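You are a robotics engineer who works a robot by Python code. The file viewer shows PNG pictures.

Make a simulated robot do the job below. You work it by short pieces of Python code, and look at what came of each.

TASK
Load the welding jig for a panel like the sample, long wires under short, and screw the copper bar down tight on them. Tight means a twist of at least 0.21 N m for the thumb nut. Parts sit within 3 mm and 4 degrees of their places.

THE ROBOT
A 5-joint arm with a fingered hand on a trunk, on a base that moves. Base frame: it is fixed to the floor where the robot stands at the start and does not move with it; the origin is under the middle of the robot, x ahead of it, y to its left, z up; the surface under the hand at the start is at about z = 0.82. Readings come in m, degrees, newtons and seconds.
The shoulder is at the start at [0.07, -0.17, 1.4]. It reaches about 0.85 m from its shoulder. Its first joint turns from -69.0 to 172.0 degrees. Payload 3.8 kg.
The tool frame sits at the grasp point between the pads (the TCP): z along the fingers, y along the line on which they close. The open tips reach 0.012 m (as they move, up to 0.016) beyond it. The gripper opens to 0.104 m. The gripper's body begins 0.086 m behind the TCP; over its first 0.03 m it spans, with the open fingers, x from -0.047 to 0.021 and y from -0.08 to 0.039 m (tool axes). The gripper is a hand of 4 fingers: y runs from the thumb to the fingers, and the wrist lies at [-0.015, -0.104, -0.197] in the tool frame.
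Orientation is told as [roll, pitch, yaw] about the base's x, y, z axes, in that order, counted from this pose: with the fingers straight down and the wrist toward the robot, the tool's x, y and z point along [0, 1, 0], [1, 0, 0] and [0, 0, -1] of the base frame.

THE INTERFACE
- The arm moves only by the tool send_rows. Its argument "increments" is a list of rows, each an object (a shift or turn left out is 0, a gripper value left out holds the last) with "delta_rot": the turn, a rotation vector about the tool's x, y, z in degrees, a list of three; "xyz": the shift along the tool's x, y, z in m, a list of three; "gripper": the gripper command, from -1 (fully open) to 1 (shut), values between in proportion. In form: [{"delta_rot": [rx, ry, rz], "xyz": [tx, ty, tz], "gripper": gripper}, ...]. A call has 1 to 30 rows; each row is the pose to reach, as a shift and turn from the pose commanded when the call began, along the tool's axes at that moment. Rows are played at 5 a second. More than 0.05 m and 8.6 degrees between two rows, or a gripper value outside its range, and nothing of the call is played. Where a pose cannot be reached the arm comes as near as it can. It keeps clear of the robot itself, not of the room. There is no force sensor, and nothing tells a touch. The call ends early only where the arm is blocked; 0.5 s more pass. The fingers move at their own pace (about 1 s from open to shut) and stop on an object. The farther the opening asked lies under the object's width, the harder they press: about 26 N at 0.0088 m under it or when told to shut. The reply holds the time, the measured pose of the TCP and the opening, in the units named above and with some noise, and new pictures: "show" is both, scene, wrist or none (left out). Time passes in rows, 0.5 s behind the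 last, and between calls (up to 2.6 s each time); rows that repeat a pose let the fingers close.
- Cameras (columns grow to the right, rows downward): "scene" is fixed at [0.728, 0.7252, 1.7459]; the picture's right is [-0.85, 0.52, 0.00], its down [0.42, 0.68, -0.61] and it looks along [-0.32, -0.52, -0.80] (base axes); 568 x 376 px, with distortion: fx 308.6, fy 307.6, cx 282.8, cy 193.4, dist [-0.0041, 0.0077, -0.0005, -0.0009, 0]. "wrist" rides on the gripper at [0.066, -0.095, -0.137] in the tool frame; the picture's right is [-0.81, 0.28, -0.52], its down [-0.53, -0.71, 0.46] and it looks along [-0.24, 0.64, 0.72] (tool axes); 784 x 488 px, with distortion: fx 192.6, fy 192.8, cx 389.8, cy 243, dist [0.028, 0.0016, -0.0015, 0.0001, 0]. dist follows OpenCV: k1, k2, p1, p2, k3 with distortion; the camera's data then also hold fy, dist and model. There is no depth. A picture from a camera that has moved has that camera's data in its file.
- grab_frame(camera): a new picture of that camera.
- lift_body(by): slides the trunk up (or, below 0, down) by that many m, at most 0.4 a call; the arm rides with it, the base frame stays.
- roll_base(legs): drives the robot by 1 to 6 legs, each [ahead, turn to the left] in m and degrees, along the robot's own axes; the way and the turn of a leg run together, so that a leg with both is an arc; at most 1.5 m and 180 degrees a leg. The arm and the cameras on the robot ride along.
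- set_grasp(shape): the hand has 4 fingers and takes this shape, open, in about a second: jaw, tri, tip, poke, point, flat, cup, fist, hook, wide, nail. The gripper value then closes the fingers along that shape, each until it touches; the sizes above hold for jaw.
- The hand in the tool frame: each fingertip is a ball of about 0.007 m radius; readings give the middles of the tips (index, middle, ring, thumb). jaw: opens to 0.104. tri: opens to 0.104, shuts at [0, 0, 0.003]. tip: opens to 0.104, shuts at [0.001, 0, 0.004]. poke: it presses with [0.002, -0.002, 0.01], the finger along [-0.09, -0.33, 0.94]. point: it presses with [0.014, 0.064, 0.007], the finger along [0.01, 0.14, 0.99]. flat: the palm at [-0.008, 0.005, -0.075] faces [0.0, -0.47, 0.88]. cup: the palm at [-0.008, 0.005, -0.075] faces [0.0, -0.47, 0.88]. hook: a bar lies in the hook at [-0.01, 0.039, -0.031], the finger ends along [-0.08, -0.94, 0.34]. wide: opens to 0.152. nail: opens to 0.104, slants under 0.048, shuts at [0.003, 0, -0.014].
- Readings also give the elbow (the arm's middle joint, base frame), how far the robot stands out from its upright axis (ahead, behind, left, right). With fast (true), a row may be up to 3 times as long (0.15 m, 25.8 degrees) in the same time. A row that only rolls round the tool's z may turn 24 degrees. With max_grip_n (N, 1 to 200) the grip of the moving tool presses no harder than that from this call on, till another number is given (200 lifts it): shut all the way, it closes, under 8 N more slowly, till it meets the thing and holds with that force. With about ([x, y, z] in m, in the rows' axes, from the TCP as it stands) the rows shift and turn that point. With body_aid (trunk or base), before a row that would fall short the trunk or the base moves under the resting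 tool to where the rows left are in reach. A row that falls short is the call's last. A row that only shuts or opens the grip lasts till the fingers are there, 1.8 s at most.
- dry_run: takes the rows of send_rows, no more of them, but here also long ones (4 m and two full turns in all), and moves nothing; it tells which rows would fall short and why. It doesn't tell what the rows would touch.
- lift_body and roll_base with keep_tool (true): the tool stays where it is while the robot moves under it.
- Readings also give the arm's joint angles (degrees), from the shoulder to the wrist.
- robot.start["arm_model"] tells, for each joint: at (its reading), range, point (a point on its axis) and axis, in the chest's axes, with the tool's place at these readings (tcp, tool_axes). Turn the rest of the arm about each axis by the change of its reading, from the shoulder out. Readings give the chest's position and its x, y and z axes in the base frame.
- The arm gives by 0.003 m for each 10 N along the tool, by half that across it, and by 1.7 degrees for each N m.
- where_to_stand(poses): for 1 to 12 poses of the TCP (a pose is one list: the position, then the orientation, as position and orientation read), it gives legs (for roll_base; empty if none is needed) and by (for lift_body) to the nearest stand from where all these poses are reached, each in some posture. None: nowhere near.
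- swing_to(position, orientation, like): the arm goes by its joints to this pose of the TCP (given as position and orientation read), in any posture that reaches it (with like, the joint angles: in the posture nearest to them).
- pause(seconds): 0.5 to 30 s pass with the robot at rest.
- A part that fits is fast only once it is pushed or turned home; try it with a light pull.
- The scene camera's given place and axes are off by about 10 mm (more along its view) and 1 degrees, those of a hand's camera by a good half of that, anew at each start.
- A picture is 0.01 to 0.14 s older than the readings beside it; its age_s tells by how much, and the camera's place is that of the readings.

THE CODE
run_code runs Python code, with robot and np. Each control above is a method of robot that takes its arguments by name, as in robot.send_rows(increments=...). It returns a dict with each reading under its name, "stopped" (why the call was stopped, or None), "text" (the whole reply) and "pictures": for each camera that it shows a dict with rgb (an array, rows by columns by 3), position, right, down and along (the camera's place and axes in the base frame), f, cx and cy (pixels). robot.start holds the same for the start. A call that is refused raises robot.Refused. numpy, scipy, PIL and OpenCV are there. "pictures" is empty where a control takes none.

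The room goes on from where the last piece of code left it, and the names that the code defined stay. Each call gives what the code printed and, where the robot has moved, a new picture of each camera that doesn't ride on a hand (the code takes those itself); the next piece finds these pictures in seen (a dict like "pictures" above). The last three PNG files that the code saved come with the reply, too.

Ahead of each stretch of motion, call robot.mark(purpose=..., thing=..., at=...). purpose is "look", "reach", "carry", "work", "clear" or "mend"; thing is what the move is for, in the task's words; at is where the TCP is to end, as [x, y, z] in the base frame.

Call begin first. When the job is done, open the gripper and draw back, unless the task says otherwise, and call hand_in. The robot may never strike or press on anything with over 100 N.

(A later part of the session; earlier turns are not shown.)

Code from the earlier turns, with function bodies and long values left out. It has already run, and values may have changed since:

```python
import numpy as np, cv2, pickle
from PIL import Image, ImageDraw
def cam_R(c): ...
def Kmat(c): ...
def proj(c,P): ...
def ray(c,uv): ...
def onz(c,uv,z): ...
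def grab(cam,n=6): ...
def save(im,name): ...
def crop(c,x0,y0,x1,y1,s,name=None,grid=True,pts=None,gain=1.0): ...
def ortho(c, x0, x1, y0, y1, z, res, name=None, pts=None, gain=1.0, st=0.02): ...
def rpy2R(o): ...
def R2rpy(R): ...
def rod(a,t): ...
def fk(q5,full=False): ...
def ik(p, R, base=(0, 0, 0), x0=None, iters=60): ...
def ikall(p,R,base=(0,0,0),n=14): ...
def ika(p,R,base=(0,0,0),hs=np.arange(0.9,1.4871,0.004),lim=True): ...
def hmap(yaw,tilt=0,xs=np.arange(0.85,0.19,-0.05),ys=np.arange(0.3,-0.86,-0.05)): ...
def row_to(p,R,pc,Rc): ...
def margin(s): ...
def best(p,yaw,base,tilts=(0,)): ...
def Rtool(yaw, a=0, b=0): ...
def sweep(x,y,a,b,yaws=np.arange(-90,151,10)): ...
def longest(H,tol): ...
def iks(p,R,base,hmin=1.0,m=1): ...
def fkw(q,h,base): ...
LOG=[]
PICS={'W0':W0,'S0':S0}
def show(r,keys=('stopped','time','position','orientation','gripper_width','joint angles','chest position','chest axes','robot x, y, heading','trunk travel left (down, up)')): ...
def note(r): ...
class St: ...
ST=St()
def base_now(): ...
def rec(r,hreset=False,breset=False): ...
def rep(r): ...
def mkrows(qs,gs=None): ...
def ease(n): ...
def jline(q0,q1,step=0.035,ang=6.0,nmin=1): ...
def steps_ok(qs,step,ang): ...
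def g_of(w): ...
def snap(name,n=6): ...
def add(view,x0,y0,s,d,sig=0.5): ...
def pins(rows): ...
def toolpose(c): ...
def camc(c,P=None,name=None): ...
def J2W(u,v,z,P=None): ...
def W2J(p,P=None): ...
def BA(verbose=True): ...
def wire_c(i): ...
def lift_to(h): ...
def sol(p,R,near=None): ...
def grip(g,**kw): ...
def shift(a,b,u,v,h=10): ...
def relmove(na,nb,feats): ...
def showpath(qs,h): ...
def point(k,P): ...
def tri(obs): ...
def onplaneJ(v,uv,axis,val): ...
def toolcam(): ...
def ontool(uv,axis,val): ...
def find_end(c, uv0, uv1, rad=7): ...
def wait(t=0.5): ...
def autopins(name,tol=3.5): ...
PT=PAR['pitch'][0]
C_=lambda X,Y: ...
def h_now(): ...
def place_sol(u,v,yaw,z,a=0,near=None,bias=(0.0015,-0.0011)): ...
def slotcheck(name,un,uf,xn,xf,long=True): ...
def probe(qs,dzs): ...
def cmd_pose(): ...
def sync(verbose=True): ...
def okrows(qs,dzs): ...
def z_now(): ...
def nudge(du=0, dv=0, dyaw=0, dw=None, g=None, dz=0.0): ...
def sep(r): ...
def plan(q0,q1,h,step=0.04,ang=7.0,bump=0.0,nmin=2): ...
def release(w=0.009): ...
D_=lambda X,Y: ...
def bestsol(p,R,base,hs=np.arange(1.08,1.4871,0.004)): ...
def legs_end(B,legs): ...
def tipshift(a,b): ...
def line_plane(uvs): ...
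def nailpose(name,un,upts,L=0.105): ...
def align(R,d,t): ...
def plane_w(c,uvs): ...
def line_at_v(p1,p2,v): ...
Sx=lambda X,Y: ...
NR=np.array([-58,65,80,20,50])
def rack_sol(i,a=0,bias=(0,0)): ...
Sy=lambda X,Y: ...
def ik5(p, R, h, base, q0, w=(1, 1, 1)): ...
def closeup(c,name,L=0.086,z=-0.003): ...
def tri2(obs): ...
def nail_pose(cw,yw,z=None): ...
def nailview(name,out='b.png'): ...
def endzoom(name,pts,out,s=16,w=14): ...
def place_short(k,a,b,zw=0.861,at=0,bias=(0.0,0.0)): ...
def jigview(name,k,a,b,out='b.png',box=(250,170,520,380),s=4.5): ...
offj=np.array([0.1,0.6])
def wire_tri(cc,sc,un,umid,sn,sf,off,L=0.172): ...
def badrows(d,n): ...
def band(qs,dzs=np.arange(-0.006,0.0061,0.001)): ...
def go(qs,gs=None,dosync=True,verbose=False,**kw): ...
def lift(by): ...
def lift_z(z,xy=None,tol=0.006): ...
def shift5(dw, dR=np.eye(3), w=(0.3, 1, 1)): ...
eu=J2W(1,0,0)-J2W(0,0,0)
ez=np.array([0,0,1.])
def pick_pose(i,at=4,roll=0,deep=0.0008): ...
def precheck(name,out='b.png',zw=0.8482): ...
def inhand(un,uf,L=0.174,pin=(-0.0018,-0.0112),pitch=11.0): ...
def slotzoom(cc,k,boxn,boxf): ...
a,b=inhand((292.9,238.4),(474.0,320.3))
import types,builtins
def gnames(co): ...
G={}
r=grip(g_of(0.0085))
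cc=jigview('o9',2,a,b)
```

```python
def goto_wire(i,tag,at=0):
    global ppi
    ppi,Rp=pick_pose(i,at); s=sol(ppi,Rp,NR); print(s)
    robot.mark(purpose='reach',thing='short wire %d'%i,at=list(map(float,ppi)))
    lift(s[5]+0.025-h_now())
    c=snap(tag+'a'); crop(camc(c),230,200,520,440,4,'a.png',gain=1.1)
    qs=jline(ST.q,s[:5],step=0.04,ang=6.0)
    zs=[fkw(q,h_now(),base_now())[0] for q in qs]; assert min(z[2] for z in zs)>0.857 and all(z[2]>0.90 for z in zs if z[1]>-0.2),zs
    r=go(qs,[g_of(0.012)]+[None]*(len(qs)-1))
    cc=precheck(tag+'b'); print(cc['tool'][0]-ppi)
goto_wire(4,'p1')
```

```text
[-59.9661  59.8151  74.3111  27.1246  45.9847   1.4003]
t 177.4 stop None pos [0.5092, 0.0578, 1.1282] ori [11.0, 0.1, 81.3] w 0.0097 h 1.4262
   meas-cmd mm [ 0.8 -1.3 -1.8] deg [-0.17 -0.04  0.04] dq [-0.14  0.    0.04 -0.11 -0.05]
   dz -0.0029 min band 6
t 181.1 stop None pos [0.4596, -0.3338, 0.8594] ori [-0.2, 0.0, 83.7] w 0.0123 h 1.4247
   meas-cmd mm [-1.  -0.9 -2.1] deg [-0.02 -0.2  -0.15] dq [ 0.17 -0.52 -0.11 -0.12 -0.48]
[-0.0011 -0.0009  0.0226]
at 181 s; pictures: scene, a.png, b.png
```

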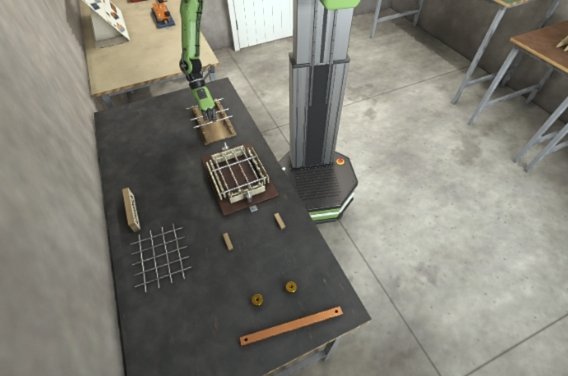

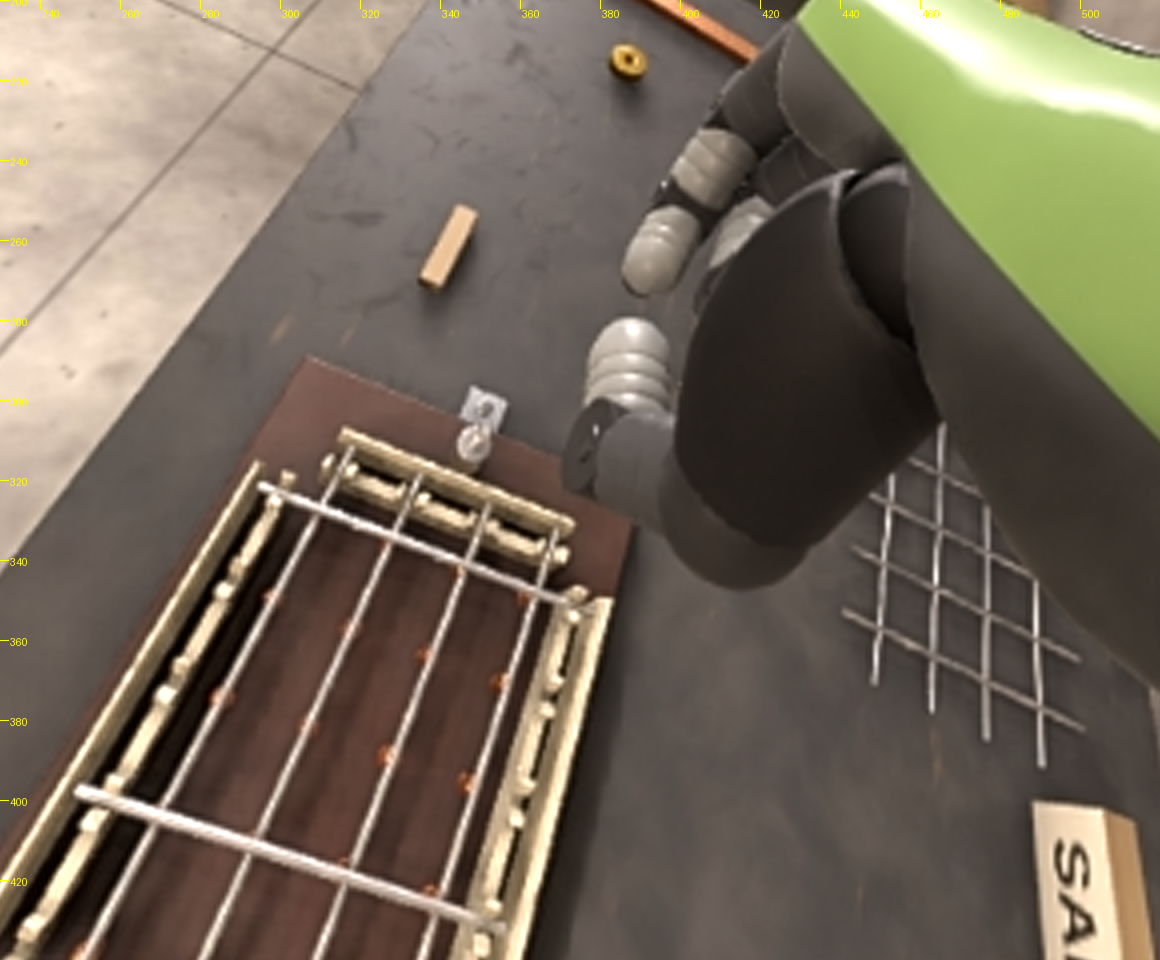

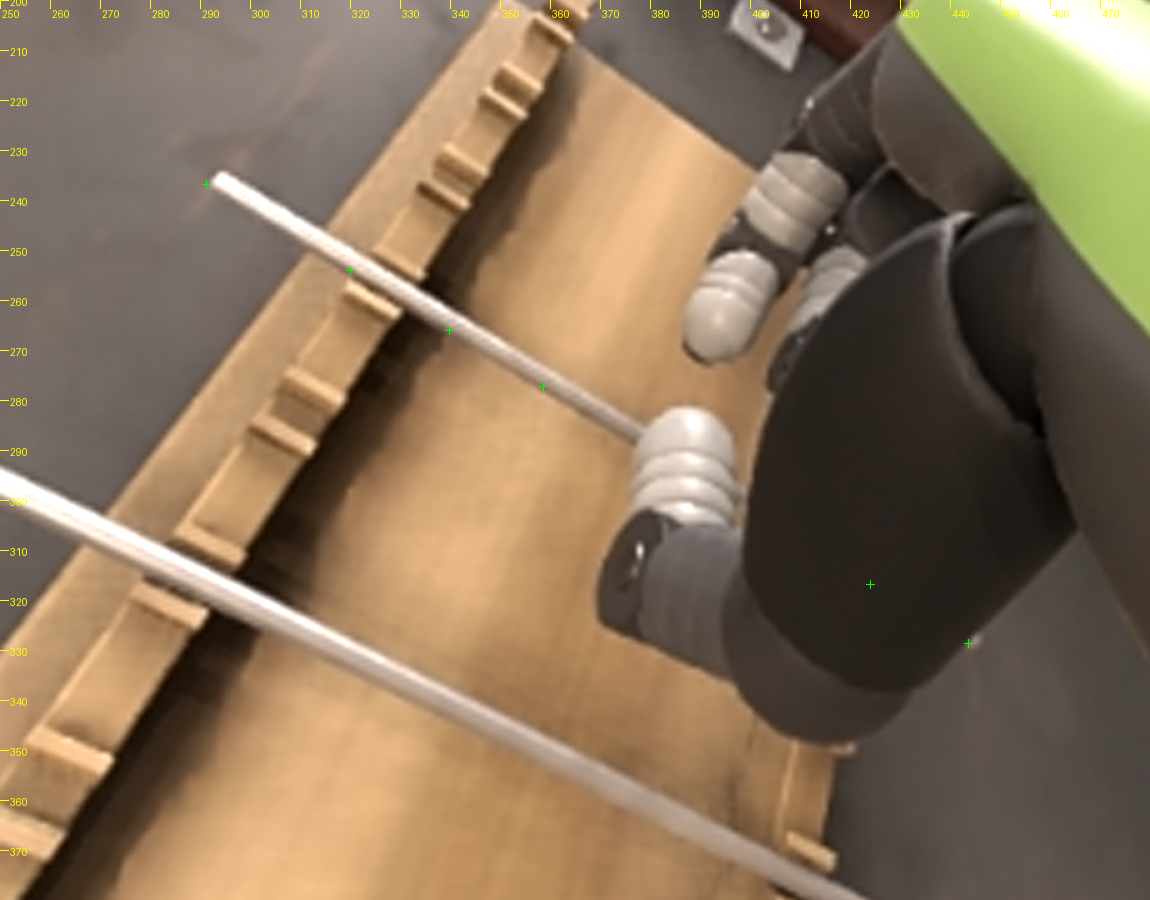

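```python
def pinch_wire(i,k,tag):
    lift_z(0.8368,ppi)
    r=grip(1,max_grip_n=5)
    cc=nailview(tag+'c','a.png'); print(cc['tool'][0])
    T=np.array(r['fingertips']); assert 0.0115<T[0,1]-T[3,1]<0.02
    robot.mark(purpose='carry',thing='short wire %d'%i,at=list(map(float,J2W(0,k*PT,0.85))))
    r=lift(0.042); print(r['fingertips'])
    cc=camc(snap(tag+'d'))
    A_=crop(cc,280,220,330,260,13,gain=1.1); B_=crop(cc,440,300,490,340,13,gain=1.3)
    I=Image.new('RGB',(1300,520)); I.paste(A_,(0,0)); I.paste(B_,(650,0)); I.save('b.png')
pinch_wire(4,1,'p1')
```

```text
t 181.9 stop None pos [0.46, -0.3357, 0.8373] ori [-0.2, 0.0, 83.7] w 0.0123 h 1.4025
   meas-cmd mm [-0.6 -2.8 -1.2] deg [-0.02 -0.2  -0.15] dq [ 0.17 -0.52 -0.21 -0.02 -0.48]
t 183.2 stop None pos [0.4592, -0.3339, 0.8371] ori [-0.2, 0.0, 83.7] w 0.0 h 1.4036
   meas-cmd mm [-1.4 -1.  -1.5] deg [-0.02 -0.2  -0.15] dq [ 0.17 -0.52 -0.11 -0.12 -0.48]
   tips [[0.0045, 0.006, -0.0132], [-0.0092, -0.0038, -0.0496], [-0.0248, -0.0067, -0.057], [0.0037, -0.0082, -0.0149]]
[ 0.4596 -0.3337  0.8369]
t 184.3 stop None pos [0.4593, -0.3349, 0.8791] ori [-0.2, -0.1, 83.7] w 0.0 h 1.4451
   meas-cmd mm [-1.3 -2.  -1.5] deg [ 0.08 -0.21 -0.15] dq [ 0.17 -0.52 -0.11 -0.22 -0.38]
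[[0.0035, 0.0047, -0.0133], [-0.0094, -0.003, -0.0572], [-0.0243, -0.0053, -0.064], [0.0035, -0.0092, -0.0161]]
at 184 s; pictures: scene, a.png, b.png
```

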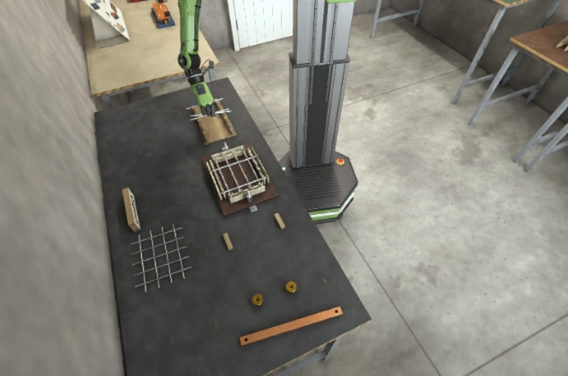

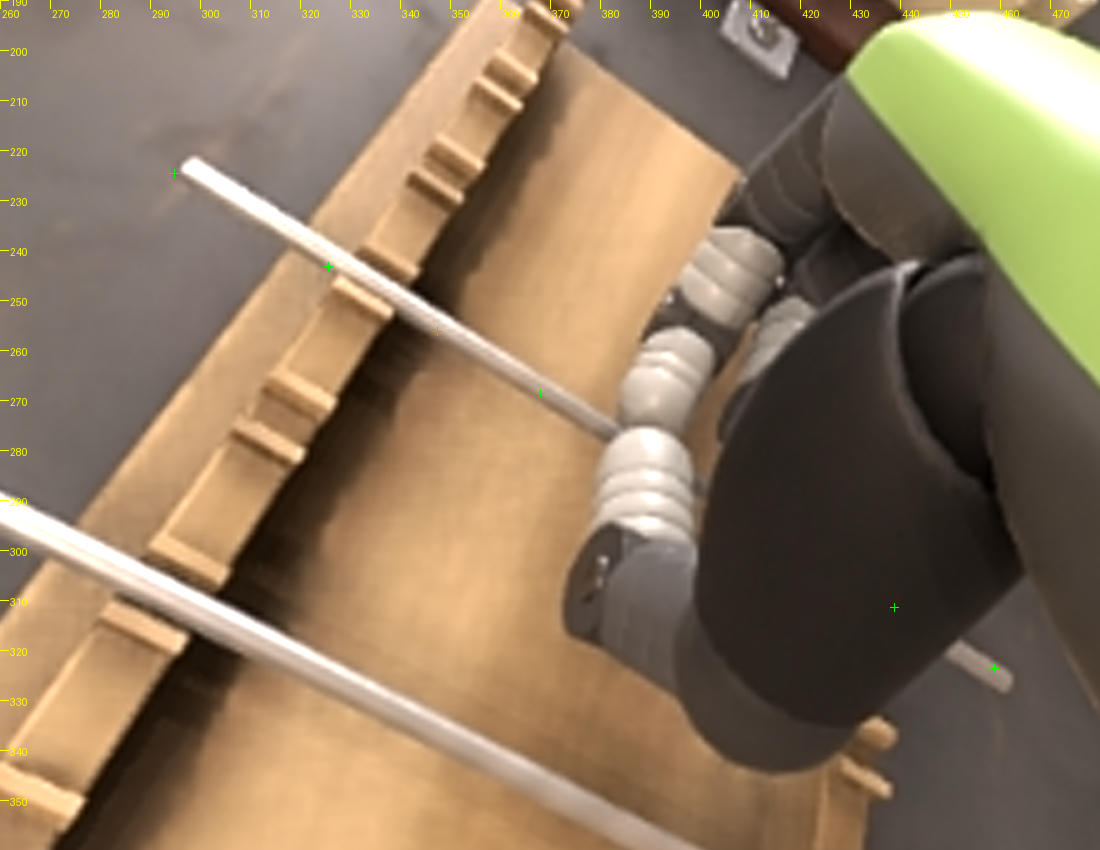

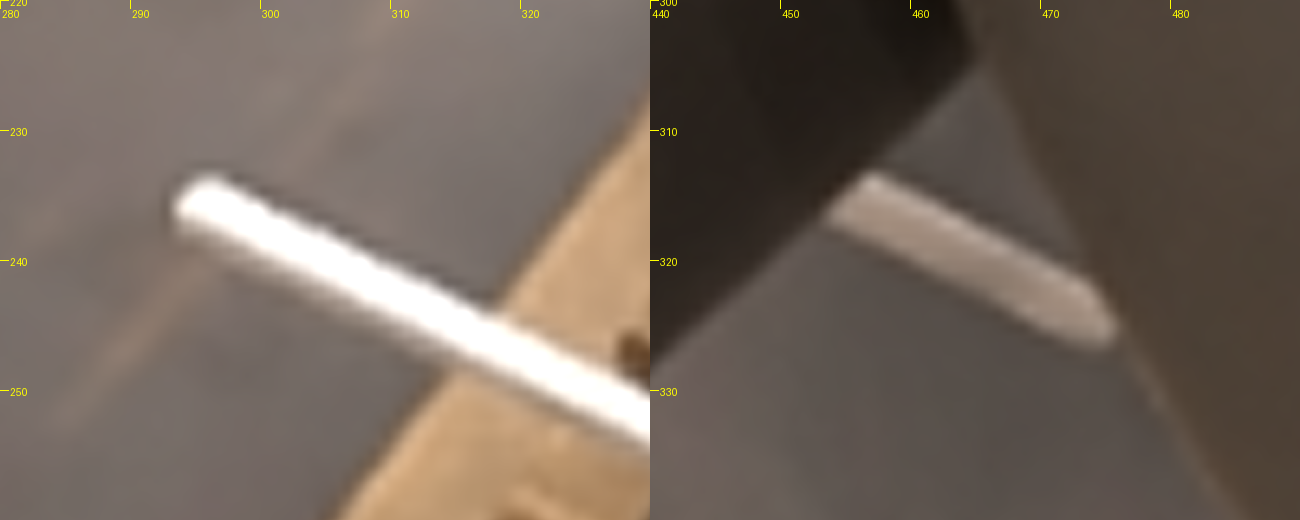

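```python
def ends_zoom(tag,out='a.png'):
    cc=camc(snap(tag))
    A_=crop(cc,280,220,330,260,13,gain=1.0); B_=crop(cc,440,300,490,340,13,gain=1.3)
    I=Image.new('RGB',(1300,520)); I.paste(A_,(0,0)); I.paste(B_,(650,0)); I.save(out)
def carry_wire(i,k,a,b,tag,at=0):
    pt,R1,s=place_short(k,a,b,at=at,bias=(0.0,0.0006)); print(pt,s)
    robot.mark(purpose='carry',thing='short wire %d'%i,at=list(map(float,pt)))
    qs=jline(ST.q,s[:5],step=0.04,ang=6.0)
    zs=[fkw(q,h_now(),base_now())[0] for q in qs]; assert min(z[2] for z in zs)>0.872 and all(z[2]>0.92 for z in zs if z[1]>-0.19),zs
    r=go(qs); print(r['fingertips'])
    ends_zoom(tag+'e','c.png')
    r=lift_z(pt[2]+0.018,pt); print(r['fingertips'])
    cc=jigview(tag+'f',k,a,b); slotzoom(cc,k,(280,222),(432,292)); return cc
a,b=inhand((293.8,236.7),(475.0,323.2))
cc=carry_wire(4,1,a,b,'p1')
```

```text
near [ 0.0873 -0.0018  0.0051] far [-0.0838 -0.003  -0.0285] mid [ 0.0018 -0.0024 -0.0117] pitch 11.1 yaw 0.4 [ 0.4 -0.6 -0.1  0.2]
[0.5025 0.0226 0.8492] [-47.8679 112.0849  94.5385  15.2057 106.8581   1.1854]
   sync mm [ 1.1 -1.3 -3.9] [ 0.2   0.07 -0.16]
t 185.5 stop None pos [0.5002, -0.2559, 0.9206] ori [2.7, -1.3, 84.1] w 0.0 h 1.4451
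   meas-cmd mm [ 1.  -1.1  0.9] deg [ 0.02  0.08 -0.11] dq [0. 0. 0. 0. 0.]
Traceback (most recent call last):
  File "code148", line 15, in <module>
    cc=carry_wire(4,1,a,b,'p1')
  File "code148", line 10, in carry_wire
    r=go(qs); print(r['fingertips'])
  File "code128", line 28, in go
    raise RuntimeError('FELL SHORT/STOPPED: '+str(r['stopped'])+' '+' '.join(l for l in r['text'].split('\n') if 'out of reach' in l))
RuntimeError: FELL SHORT/STOPPED: None out of reach, approached as far as the arm can: row 4 (row 4: the arm can't take that pose from this posture; short by 0.025 m and 1.0 degrees)
at 186 s; pictures: scene
```

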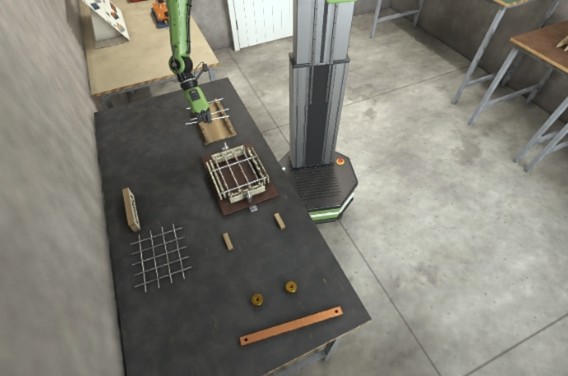

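```python
pt,R1,s=place_short(1,a,b,bias=(0.0,0.0006))
qs=jline(ST.q,s[:5],step=0.04,ang=6.0); sync(); dzs,OK=band(qs,np.arange(-0.009,0.0061,0.001))
for dz,o in zip(dzs,OK): print('%5.1f'%(dz*1000),''.join('#' if x else '.' for x in o))
print(LOG[-1]['chest position'],LOG[-1]['chest axes'],base_now(),h_now())
print(np.array([r_['chest position'] for r_ in LOG[-8:]]))
```

```text
sync mm [ 1.1 -1.3 -3.9] [ 0.2   0.07 -0.16]
 -9.0 ...........
 -8.0 ...........
 -7.0 ...........
 -6.0 #..........
 -5.0 ##........#
 -4.0 #######..##
 -3.0 ########.##
 -2.0 ###########
 -1.0 ###########
 -0.0 ###########
  1.0 .##########
  2.0 ..#########
  3.0 ..#....####
  4.0 ........###
  5.0 ...........
  6.0 ...........
[-0.0563, -0.2453, 1.4451] [[0.3856, 0.9227, 0.0001], [-0.9227, 0.3856, 0.0004], [0.0003, -0.0002, 1.0]] (np.float64(-0.055650000000000005), np.float64(-0.24686111111111117), np.float64(67.32023269611328)) 1.4445750000000002
[[-0.0551 -0.2458  1.1483]
 [-0.0557 -0.2473  1.1496]
 [-0.0551 -0.2472  1.4262]
 [-0.0557 -0.246   1.4247]
 [-0.0551 -0.2479  1.4025]
 [-0.0555 -0.246   1.4036]
 [-0.056  -0.2453  1.4451]
 [-0.0563 -0.2453  1.4451]]
at 186 s; pictures: scene
```

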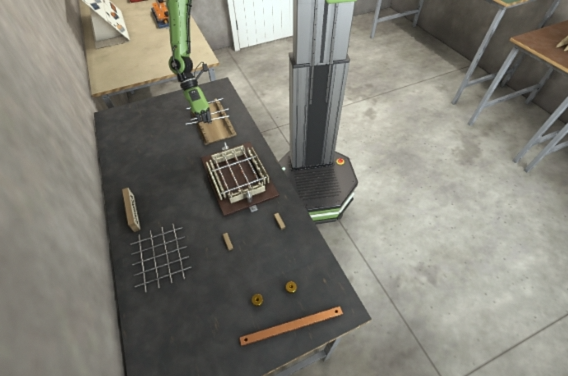

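```python
def jgo(q1,gs0=None,step=0.028,ang=5.0,check=None):
    for attempt in range(3):
        qs=jline(ST.q,q1,step=step,ang=ang,nmin=2)
        if check: check([fkw(q,h_now(),base_now())[0] for q in qs])
        try: return go(qs,None if gs0 is None else [gs0]+[None]*(len(qs)-1))
        except RuntimeError as e:
            print(e)
            if 'FELL SHORT/STOPPED: None' not in str(e): raise
    raise RuntimeError('gave up')
def carry_wire(i,k,a,b,tag,at=0):
    pt,R1,s=place_short(k,a,b,at=at,bias=(0.0,0.0006)); print(pt,s)
    robot.mark(purpose='carry',thing='short wire %d'%i,at=list(map(float,pt)))
    def chk(zs): assert min(z[2] for z in zs)>0.872 and all(z[2]>0.92 for z in zs if z[1]>-0.19),zs
    r=jgo(s[:5],check=chk); print(r['fingertips'])
    ends_zoom(tag+'e','c.png')
    r=lift_z(pt[2]+0.018,pt); print(r['fingertips'])
    cc=jigview(tag+'f',k,a,b); slotzoom(cc,k,(280,222),(432,292)); return cc
cc=carry_wire(4,1,a,b,'p1')
```

```text
[0.5025 0.0226 0.8492] [-47.8693 112.0812  94.5367  15.207  106.8541   1.1854]
   sync mm [-4.3  0.9  1.2] [-0.19 -0.03  0.08]
t 187.0 stop None pos [0.5253, -0.1785, 0.9646] ori [5.3, -2.4, 84.0] w 0.0 h 1.445
   meas-cmd mm [ 0.5 -0.7  0.3] deg [ 0.09  0.2  -0.02] dq [0. 0. 0. 0. 0.]
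FELL SHORT/STOPPED: None out of reach, approached as far as the arm can: row 5 (row 5: the arm can't take that pose from this posture; short by 0.009 m and 0.0 degrees)
   dz -0.001 min band 7
t 190.0 stop None pos [0.5034, 0.0232, 1.108] ori [11.3, -0.1, 83.3] w 0.0 h 1.4432
   meas-cmd mm [ 0.9  0.6 -0.3] deg [0.09 0.18 0.09] dq [ 0.17 -0.18 -0.24  0.39 -0.15]
[[0.0035, 0.0047, -0.0133], [-0.0094, -0.003, -0.0572], [-0.0243, -0.0053, -0.064], [0.0035, -0.0092, -0.0161]]
t 193.1 stop None pos [0.5043, 0.0219, 0.8679] ori [11.2, -0.2, 83.2] w 0.0 h 1.2039
   meas-cmd mm [ 1.8 -0.7 -0.2] deg [ 0.17  0.07 -0.01] dq [ 0.07 -0.18 -0.24  0.39 -0.25]
[[0.0035, 0.0047, -0.0133], [-0.0094, -0.003, -0.0572], [-0.0243, -0.0053, -0.064], [0.0021, -0.0075, -0.016]]
tcp [0.0013 0.0402 0.8679] ends [-0.0854  0.0377  0.8798] [0.089  0.0379 0.8795] slot v 0.03816758927247746
at 193 s; pictures: scene, c.png, b.png, a.png
```

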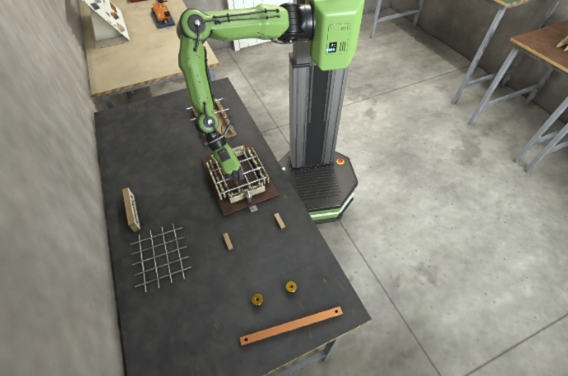

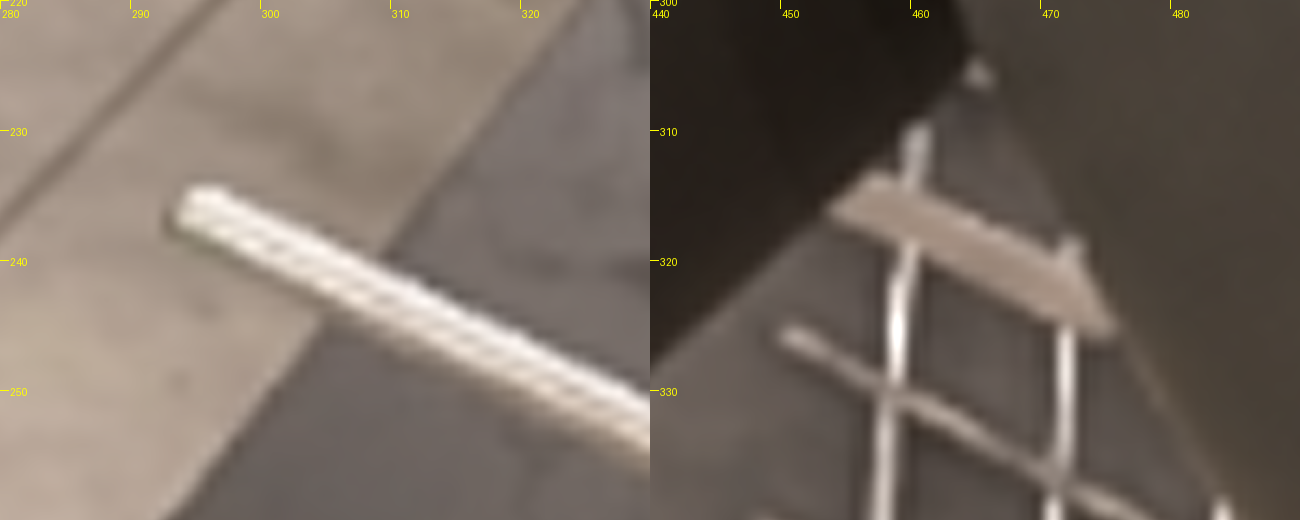

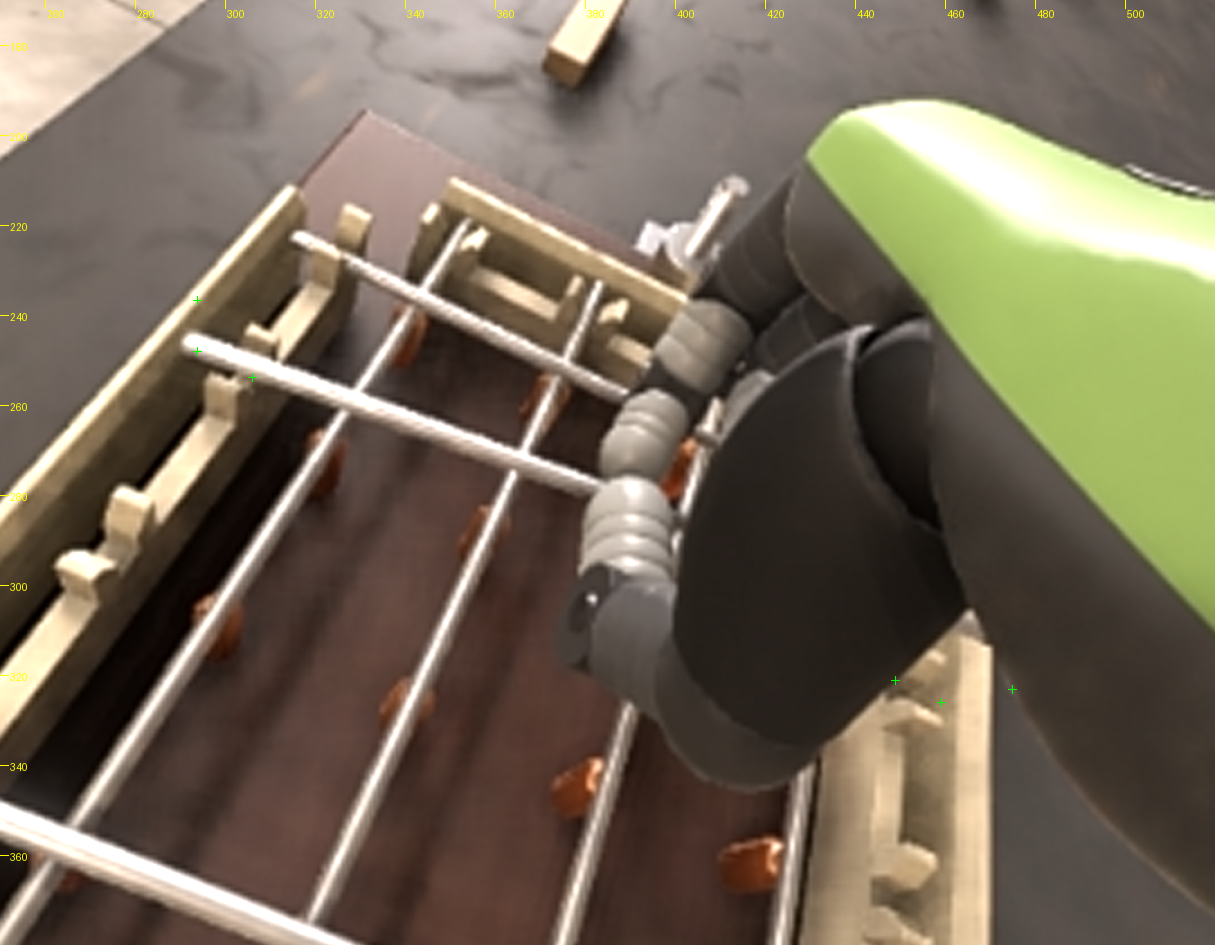

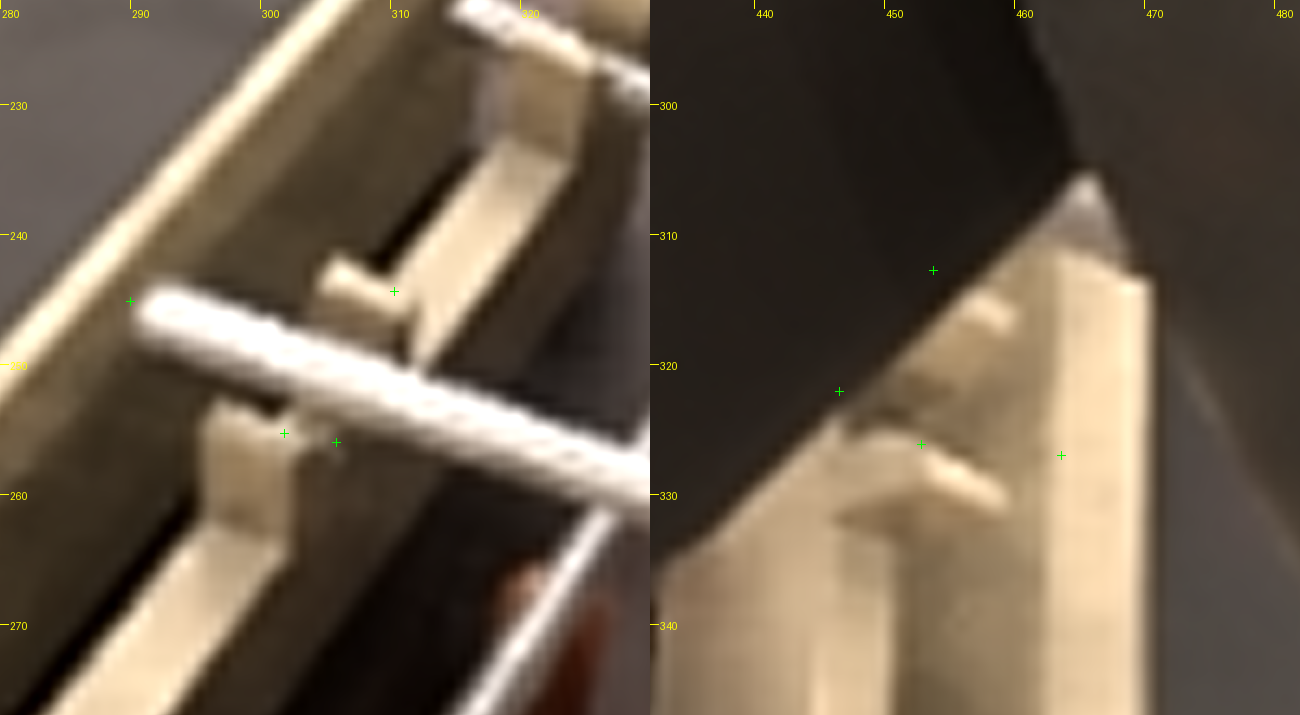

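```python
S=grab('scene',16); PICS['S16']=S; sc=camc(S); p,R=cc['tool']
crop(sc,205,155,275,200,16,'c.png',gain=1.1,pts=proj(sc,np.array([p+R@a,p+R@b]))-offj)
crop(cc,350,245,420,310,14,'a.png',gain=1.4)
for pit in (9,11,13,15):
    a_,b_=inhand((291.0,245.9),(474,311.8),pitch=pit); print('   ',W2J(p+R@a_),W2J(p+R@b_),np.round(proj(sc,np.array([p+R@a_,p+R@b_]))-offj,1).tolist())
```

```text
near [ 0.0839 -0.0118  0.0016] far [-0.0865  0.0098 -0.0253] mid [-0.0013 -0.001  -0.0118] pitch 8.9 yaw -7.1 [-0.2  0.2  0.1 -0.2]
    [-0.0812  0.0278  0.8826] [0.0909 0.0507 0.8759] [[258.9, 164.0], [216.4, 185.1]]
near [ 0.0844 -0.0102  0.0049] far [-0.0846  0.0086 -0.0268] mid [-0.0001 -0.0008 -0.011 ] pitch 10.5 yaw -6.2 [-1.   0.6  0.9 -0.7]
    [-0.0824  0.0294  0.8794] [0.0894 0.0495 0.8777] [[259.4, 164.8], [216.6, 184.4]]
near [ 0.0849 -0.0084  0.0084] far [-0.0825  0.0073 -0.0286] mid [ 0.0012 -0.0006 -0.0101] pitch 12.3 yaw -5.2 [-1.8  1.   1.6 -1. ]
    [-0.0836  0.0312  0.8761] [0.0877 0.0481 0.8799] [[260.0, 165.6], [216.8, 183.6]]
near [ 0.0855 -0.0065  0.0123] far [-0.0801  0.0057 -0.0306] mid [ 0.0027 -0.0004 -0.0092] pitch 14.3 yaw -4.0 [-2.5  1.3  2.2 -1. ]
    [-0.085   0.0331  0.8724] [0.0857 0.0465 0.8824] [[260.6, 166.5], [217.1, 182.6]]
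at 193 s; pictures: c.png, a.png
```

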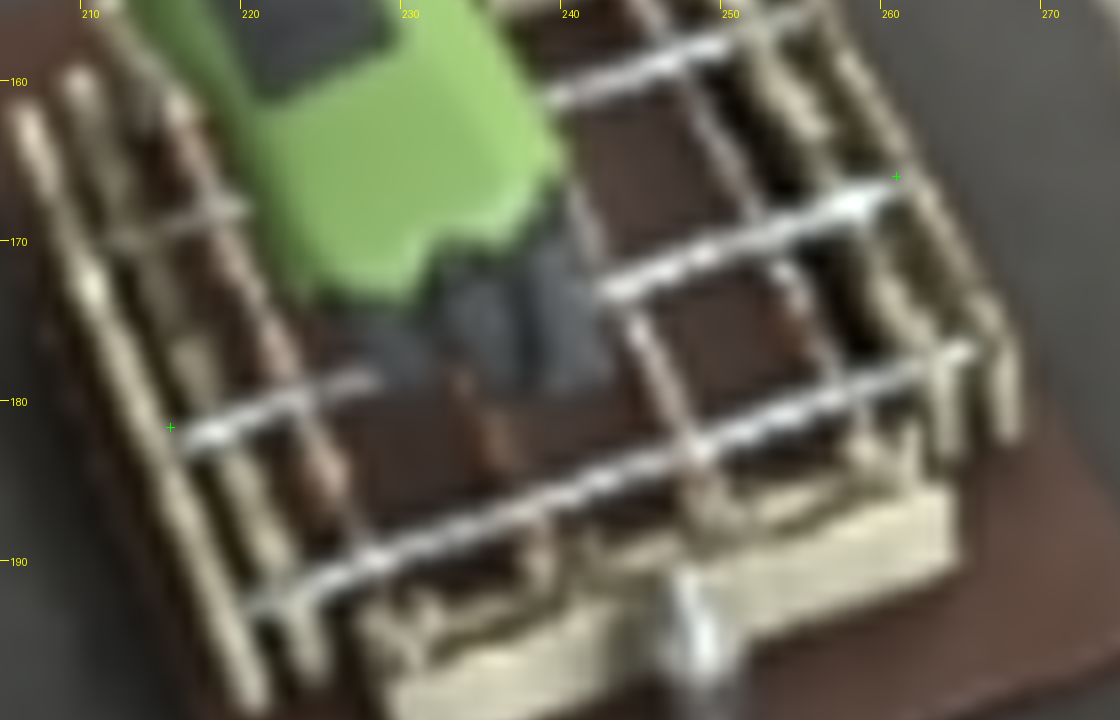

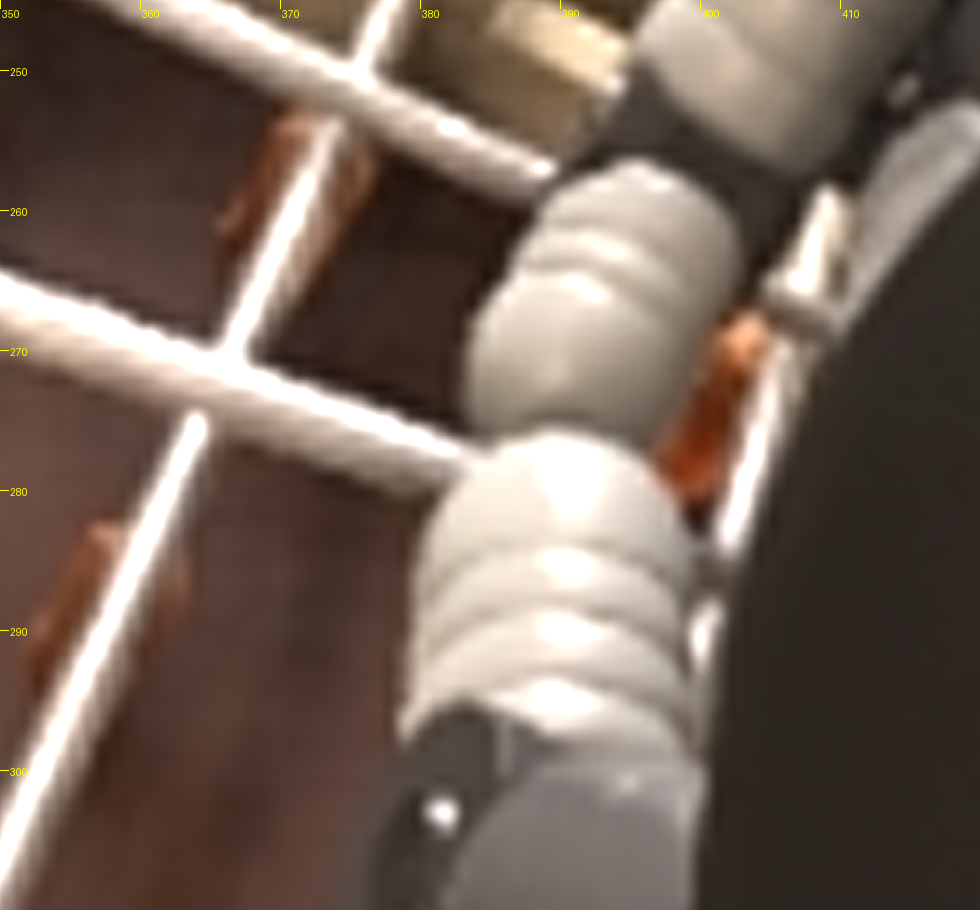

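```python
a,b=inhand((291.0,245.9),(476,312.5),pitch=13.3)
b=a+(b-a)/np.linalg.norm(b-a)*0.174
pt,R1,s=place_short(1,a,b,bias=(0.001,0.0003)); print(pt,R2rpy(R1),s,h_now())
for u in (0,0.5,1):
    pp,RR=fkw(ST.q+(s[:5]-ST.q)*u,h_now(),base_now()); print(W2J(pp+RR@a),W2J(pp+RR@b))
```

```text
near [ 0.085  -0.0084  0.0085] far [-0.083   0.0065 -0.0304] mid [ 0.001  -0.001  -0.0109] pitch 12.9 yaw -4.9 [-1.   0.6  0.9 -0.5]
[0.4999 0.0216 0.8501] [12.9945  0.5599 77.9171] [-48.2041 111.3315  95.8702  12.0088 111.4256   1.1919] 1.2043285714285716
[-0.0854  0.0311  0.8761] [0.0878 0.0471 0.882 ]
[-0.0868  0.0344  0.8747] [0.087  0.0424 0.8777]
[-0.088   0.0377  0.8735] [0.086  0.0377 0.8735]
at 193 s; pictures: none, as the robot has not moved
```

```python
robot.mark(purpose='carry',thing='short wire 4',at=list(map(float,pt)))
r=go([ST.q+(s[:5]-ST.q)*0.6,s[:5]]); print(r['fingertips'])
cc=jigview('p1g',1,a,b); slotzoom(cc,1,(280,222),(432,292))
```

```text
dz -0.0001 min band 10
t 193.9 stop None pos [0.5, 0.0221, 0.8638] ori [13.1, 0.3, 77.7] w 0.0 h 1.2044
   meas-cmd mm [0.1 0.5 1.2] deg [ 0.28  0.05 -0.22] dq [ 0.1  -0.13  0.23 -0.21  0.17]
[[0.0035, 0.0047, -0.0133], [-0.0094, -0.003, -0.0572], [-0.0243, -0.0053, -0.064], [0.0021, -0.0075, -0.016]]
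tcp [-0.0028  0.0395  0.8631] ends [-0.0879  0.0388  0.8741] [0.0861 0.0381 0.8738] slot v 0.03816758927247746
at 194 s; pictures: scene, b.png, a.png
```

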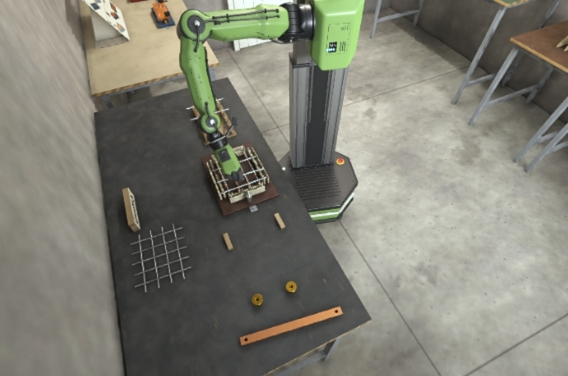

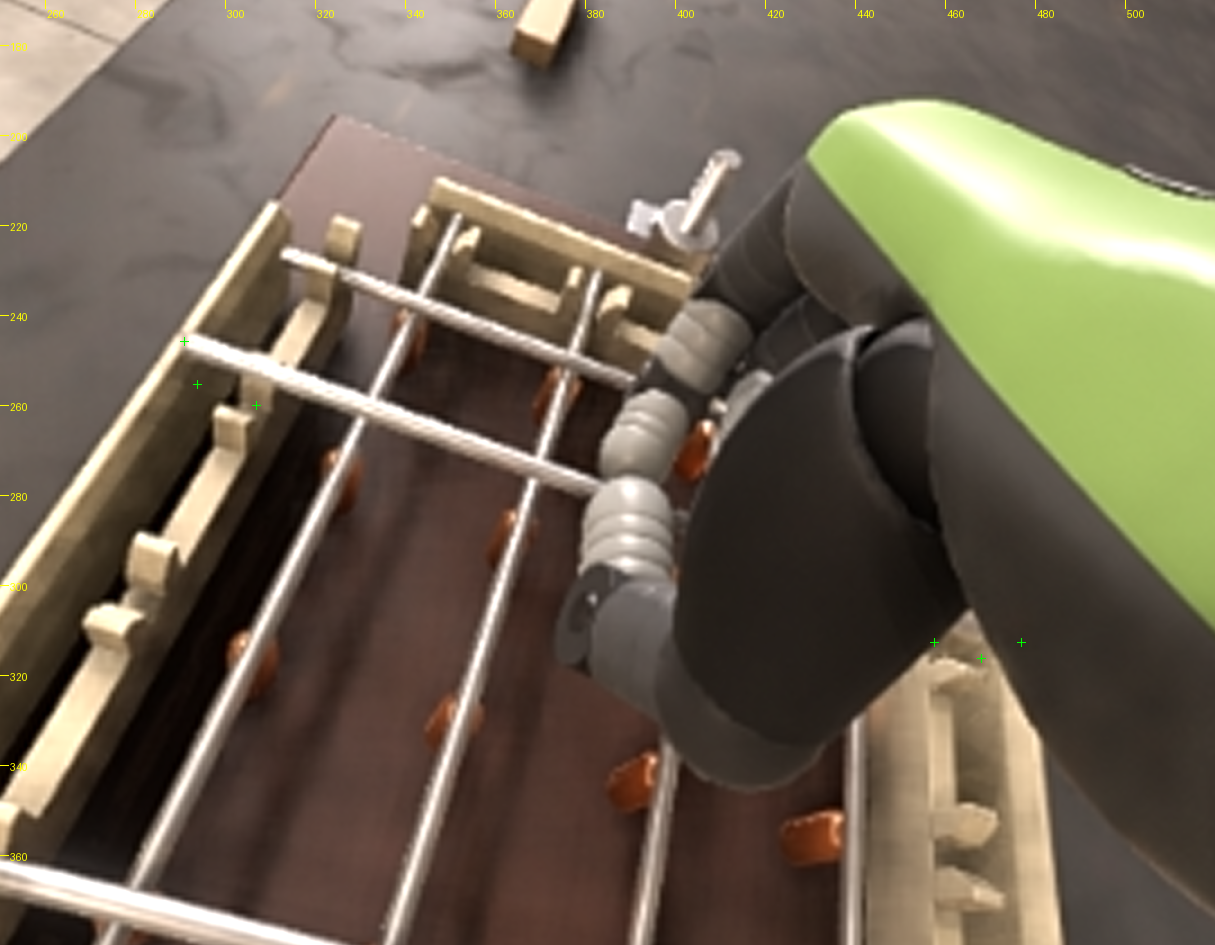

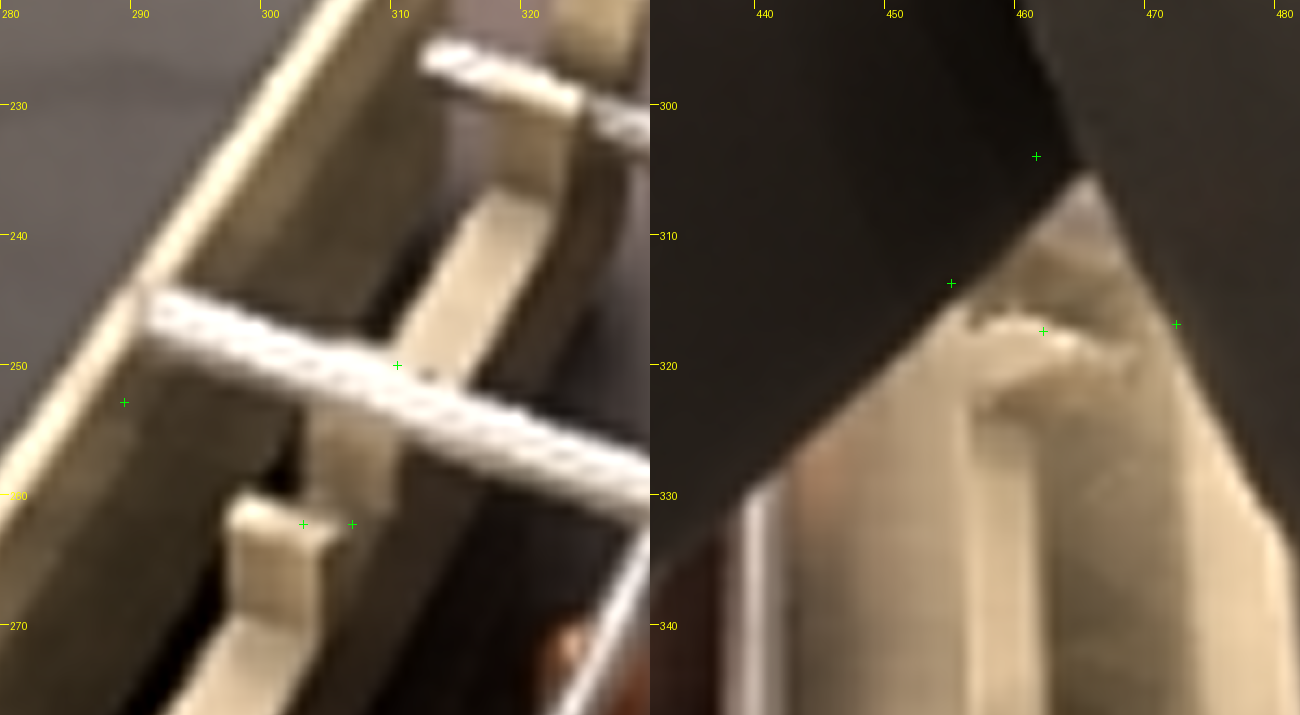

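```python
r=lift(-0.0115); print(r['fingertips'])
cc=jigview('p1h',1,a,b); slotzoom(cc,1,(280,222),(432,292))
```

```text
t 194.7 stop None pos [0.4999, 0.0218, 0.8515] ori [13.0, 0.4, 77.9] w 0.0 h 1.1938
   meas-cmd mm [-0.   0.2  0.6] deg [ 0.16 -0.03 -0.02] dq [ 0.1   0.07  0.23 -0.21  0.07]
[[0.0035, 0.0047, -0.0133], [-0.0094, -0.003, -0.0572], [-0.0243, -0.0053, -0.064], [0.0018, -0.0087, -0.016]]
tcp [-0.0033  0.0392  0.8513] ends [-0.0884  0.0382  0.8621] [0.0856 0.0381 0.8622] slot v 0.03816758927247746
at 195 s; pictures: scene, b.png, a.png
```

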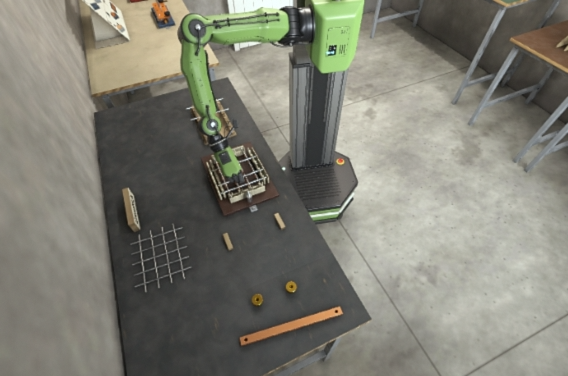

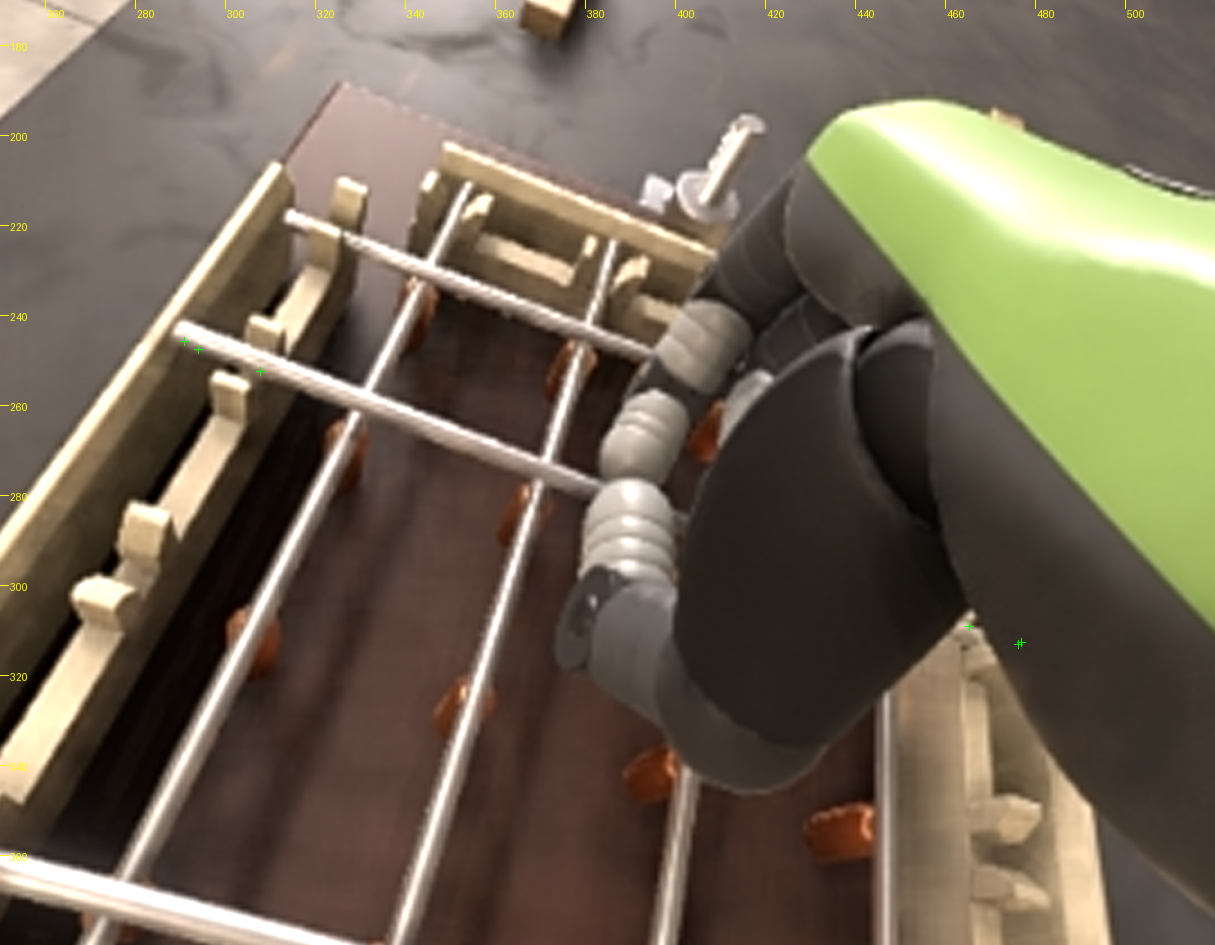

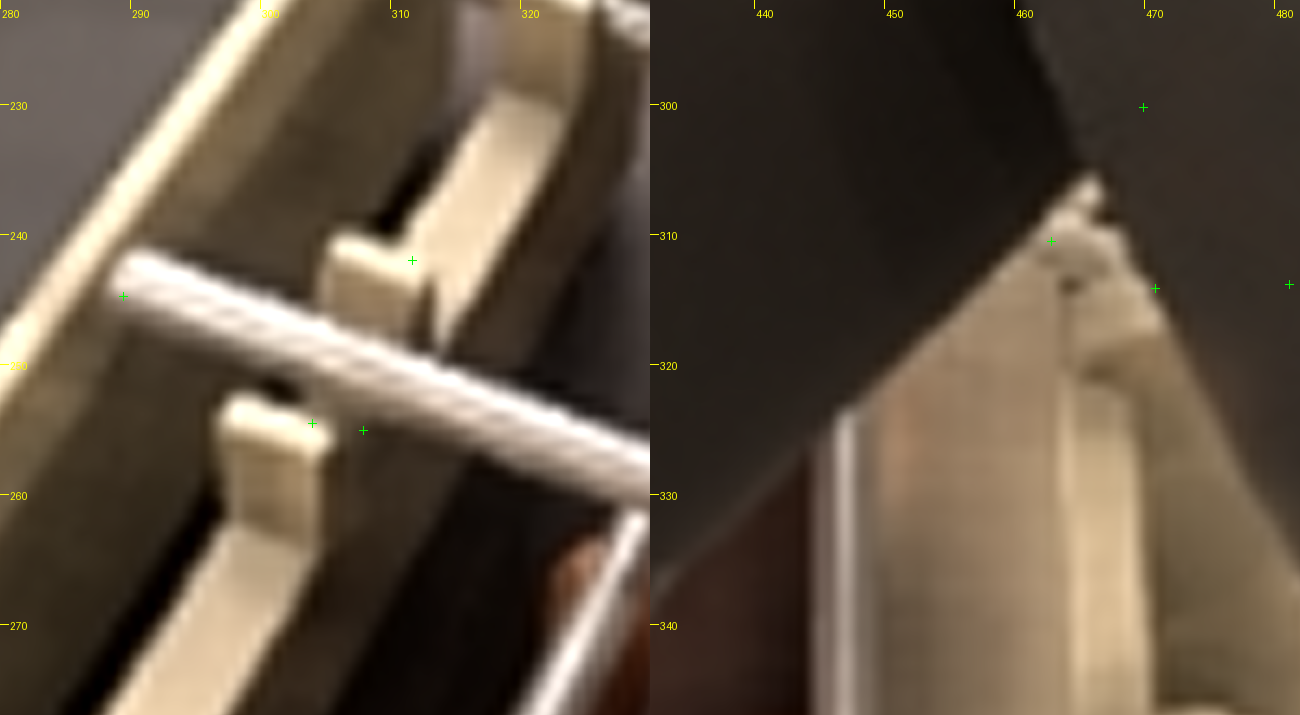

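```python
q=shift5(0.0032*eu-0.0005*ez)
r=go([ST.q+(q-ST.q)*0.6,q])
cc=jigview('p1i',1,a,b); slotzoom(cc,1,(280,222),(432,292))
```

```text
turn off [ 0.72 -0.25  0.17]
   dz -0.0005 min band 8
t 195.4 stop None pos [0.5032, 0.0211, 0.8498] ori [12.7, 1.1, 77.9] w 0.0 h 1.1938
   meas-cmd mm [ 0.1 -0.1 -0.7] deg [ 0.19 -0.08 -0.01] dq [ 0.19 -0.19  0.13 -0.18 -0.16]
tcp [0.0003 0.0389 0.8497] ends [-0.0849  0.0381  0.8602] [0.0891 0.038  0.861 ] slot v 0.03816758927247746
at 195 s; pictures: scene, b.png, a.png
```

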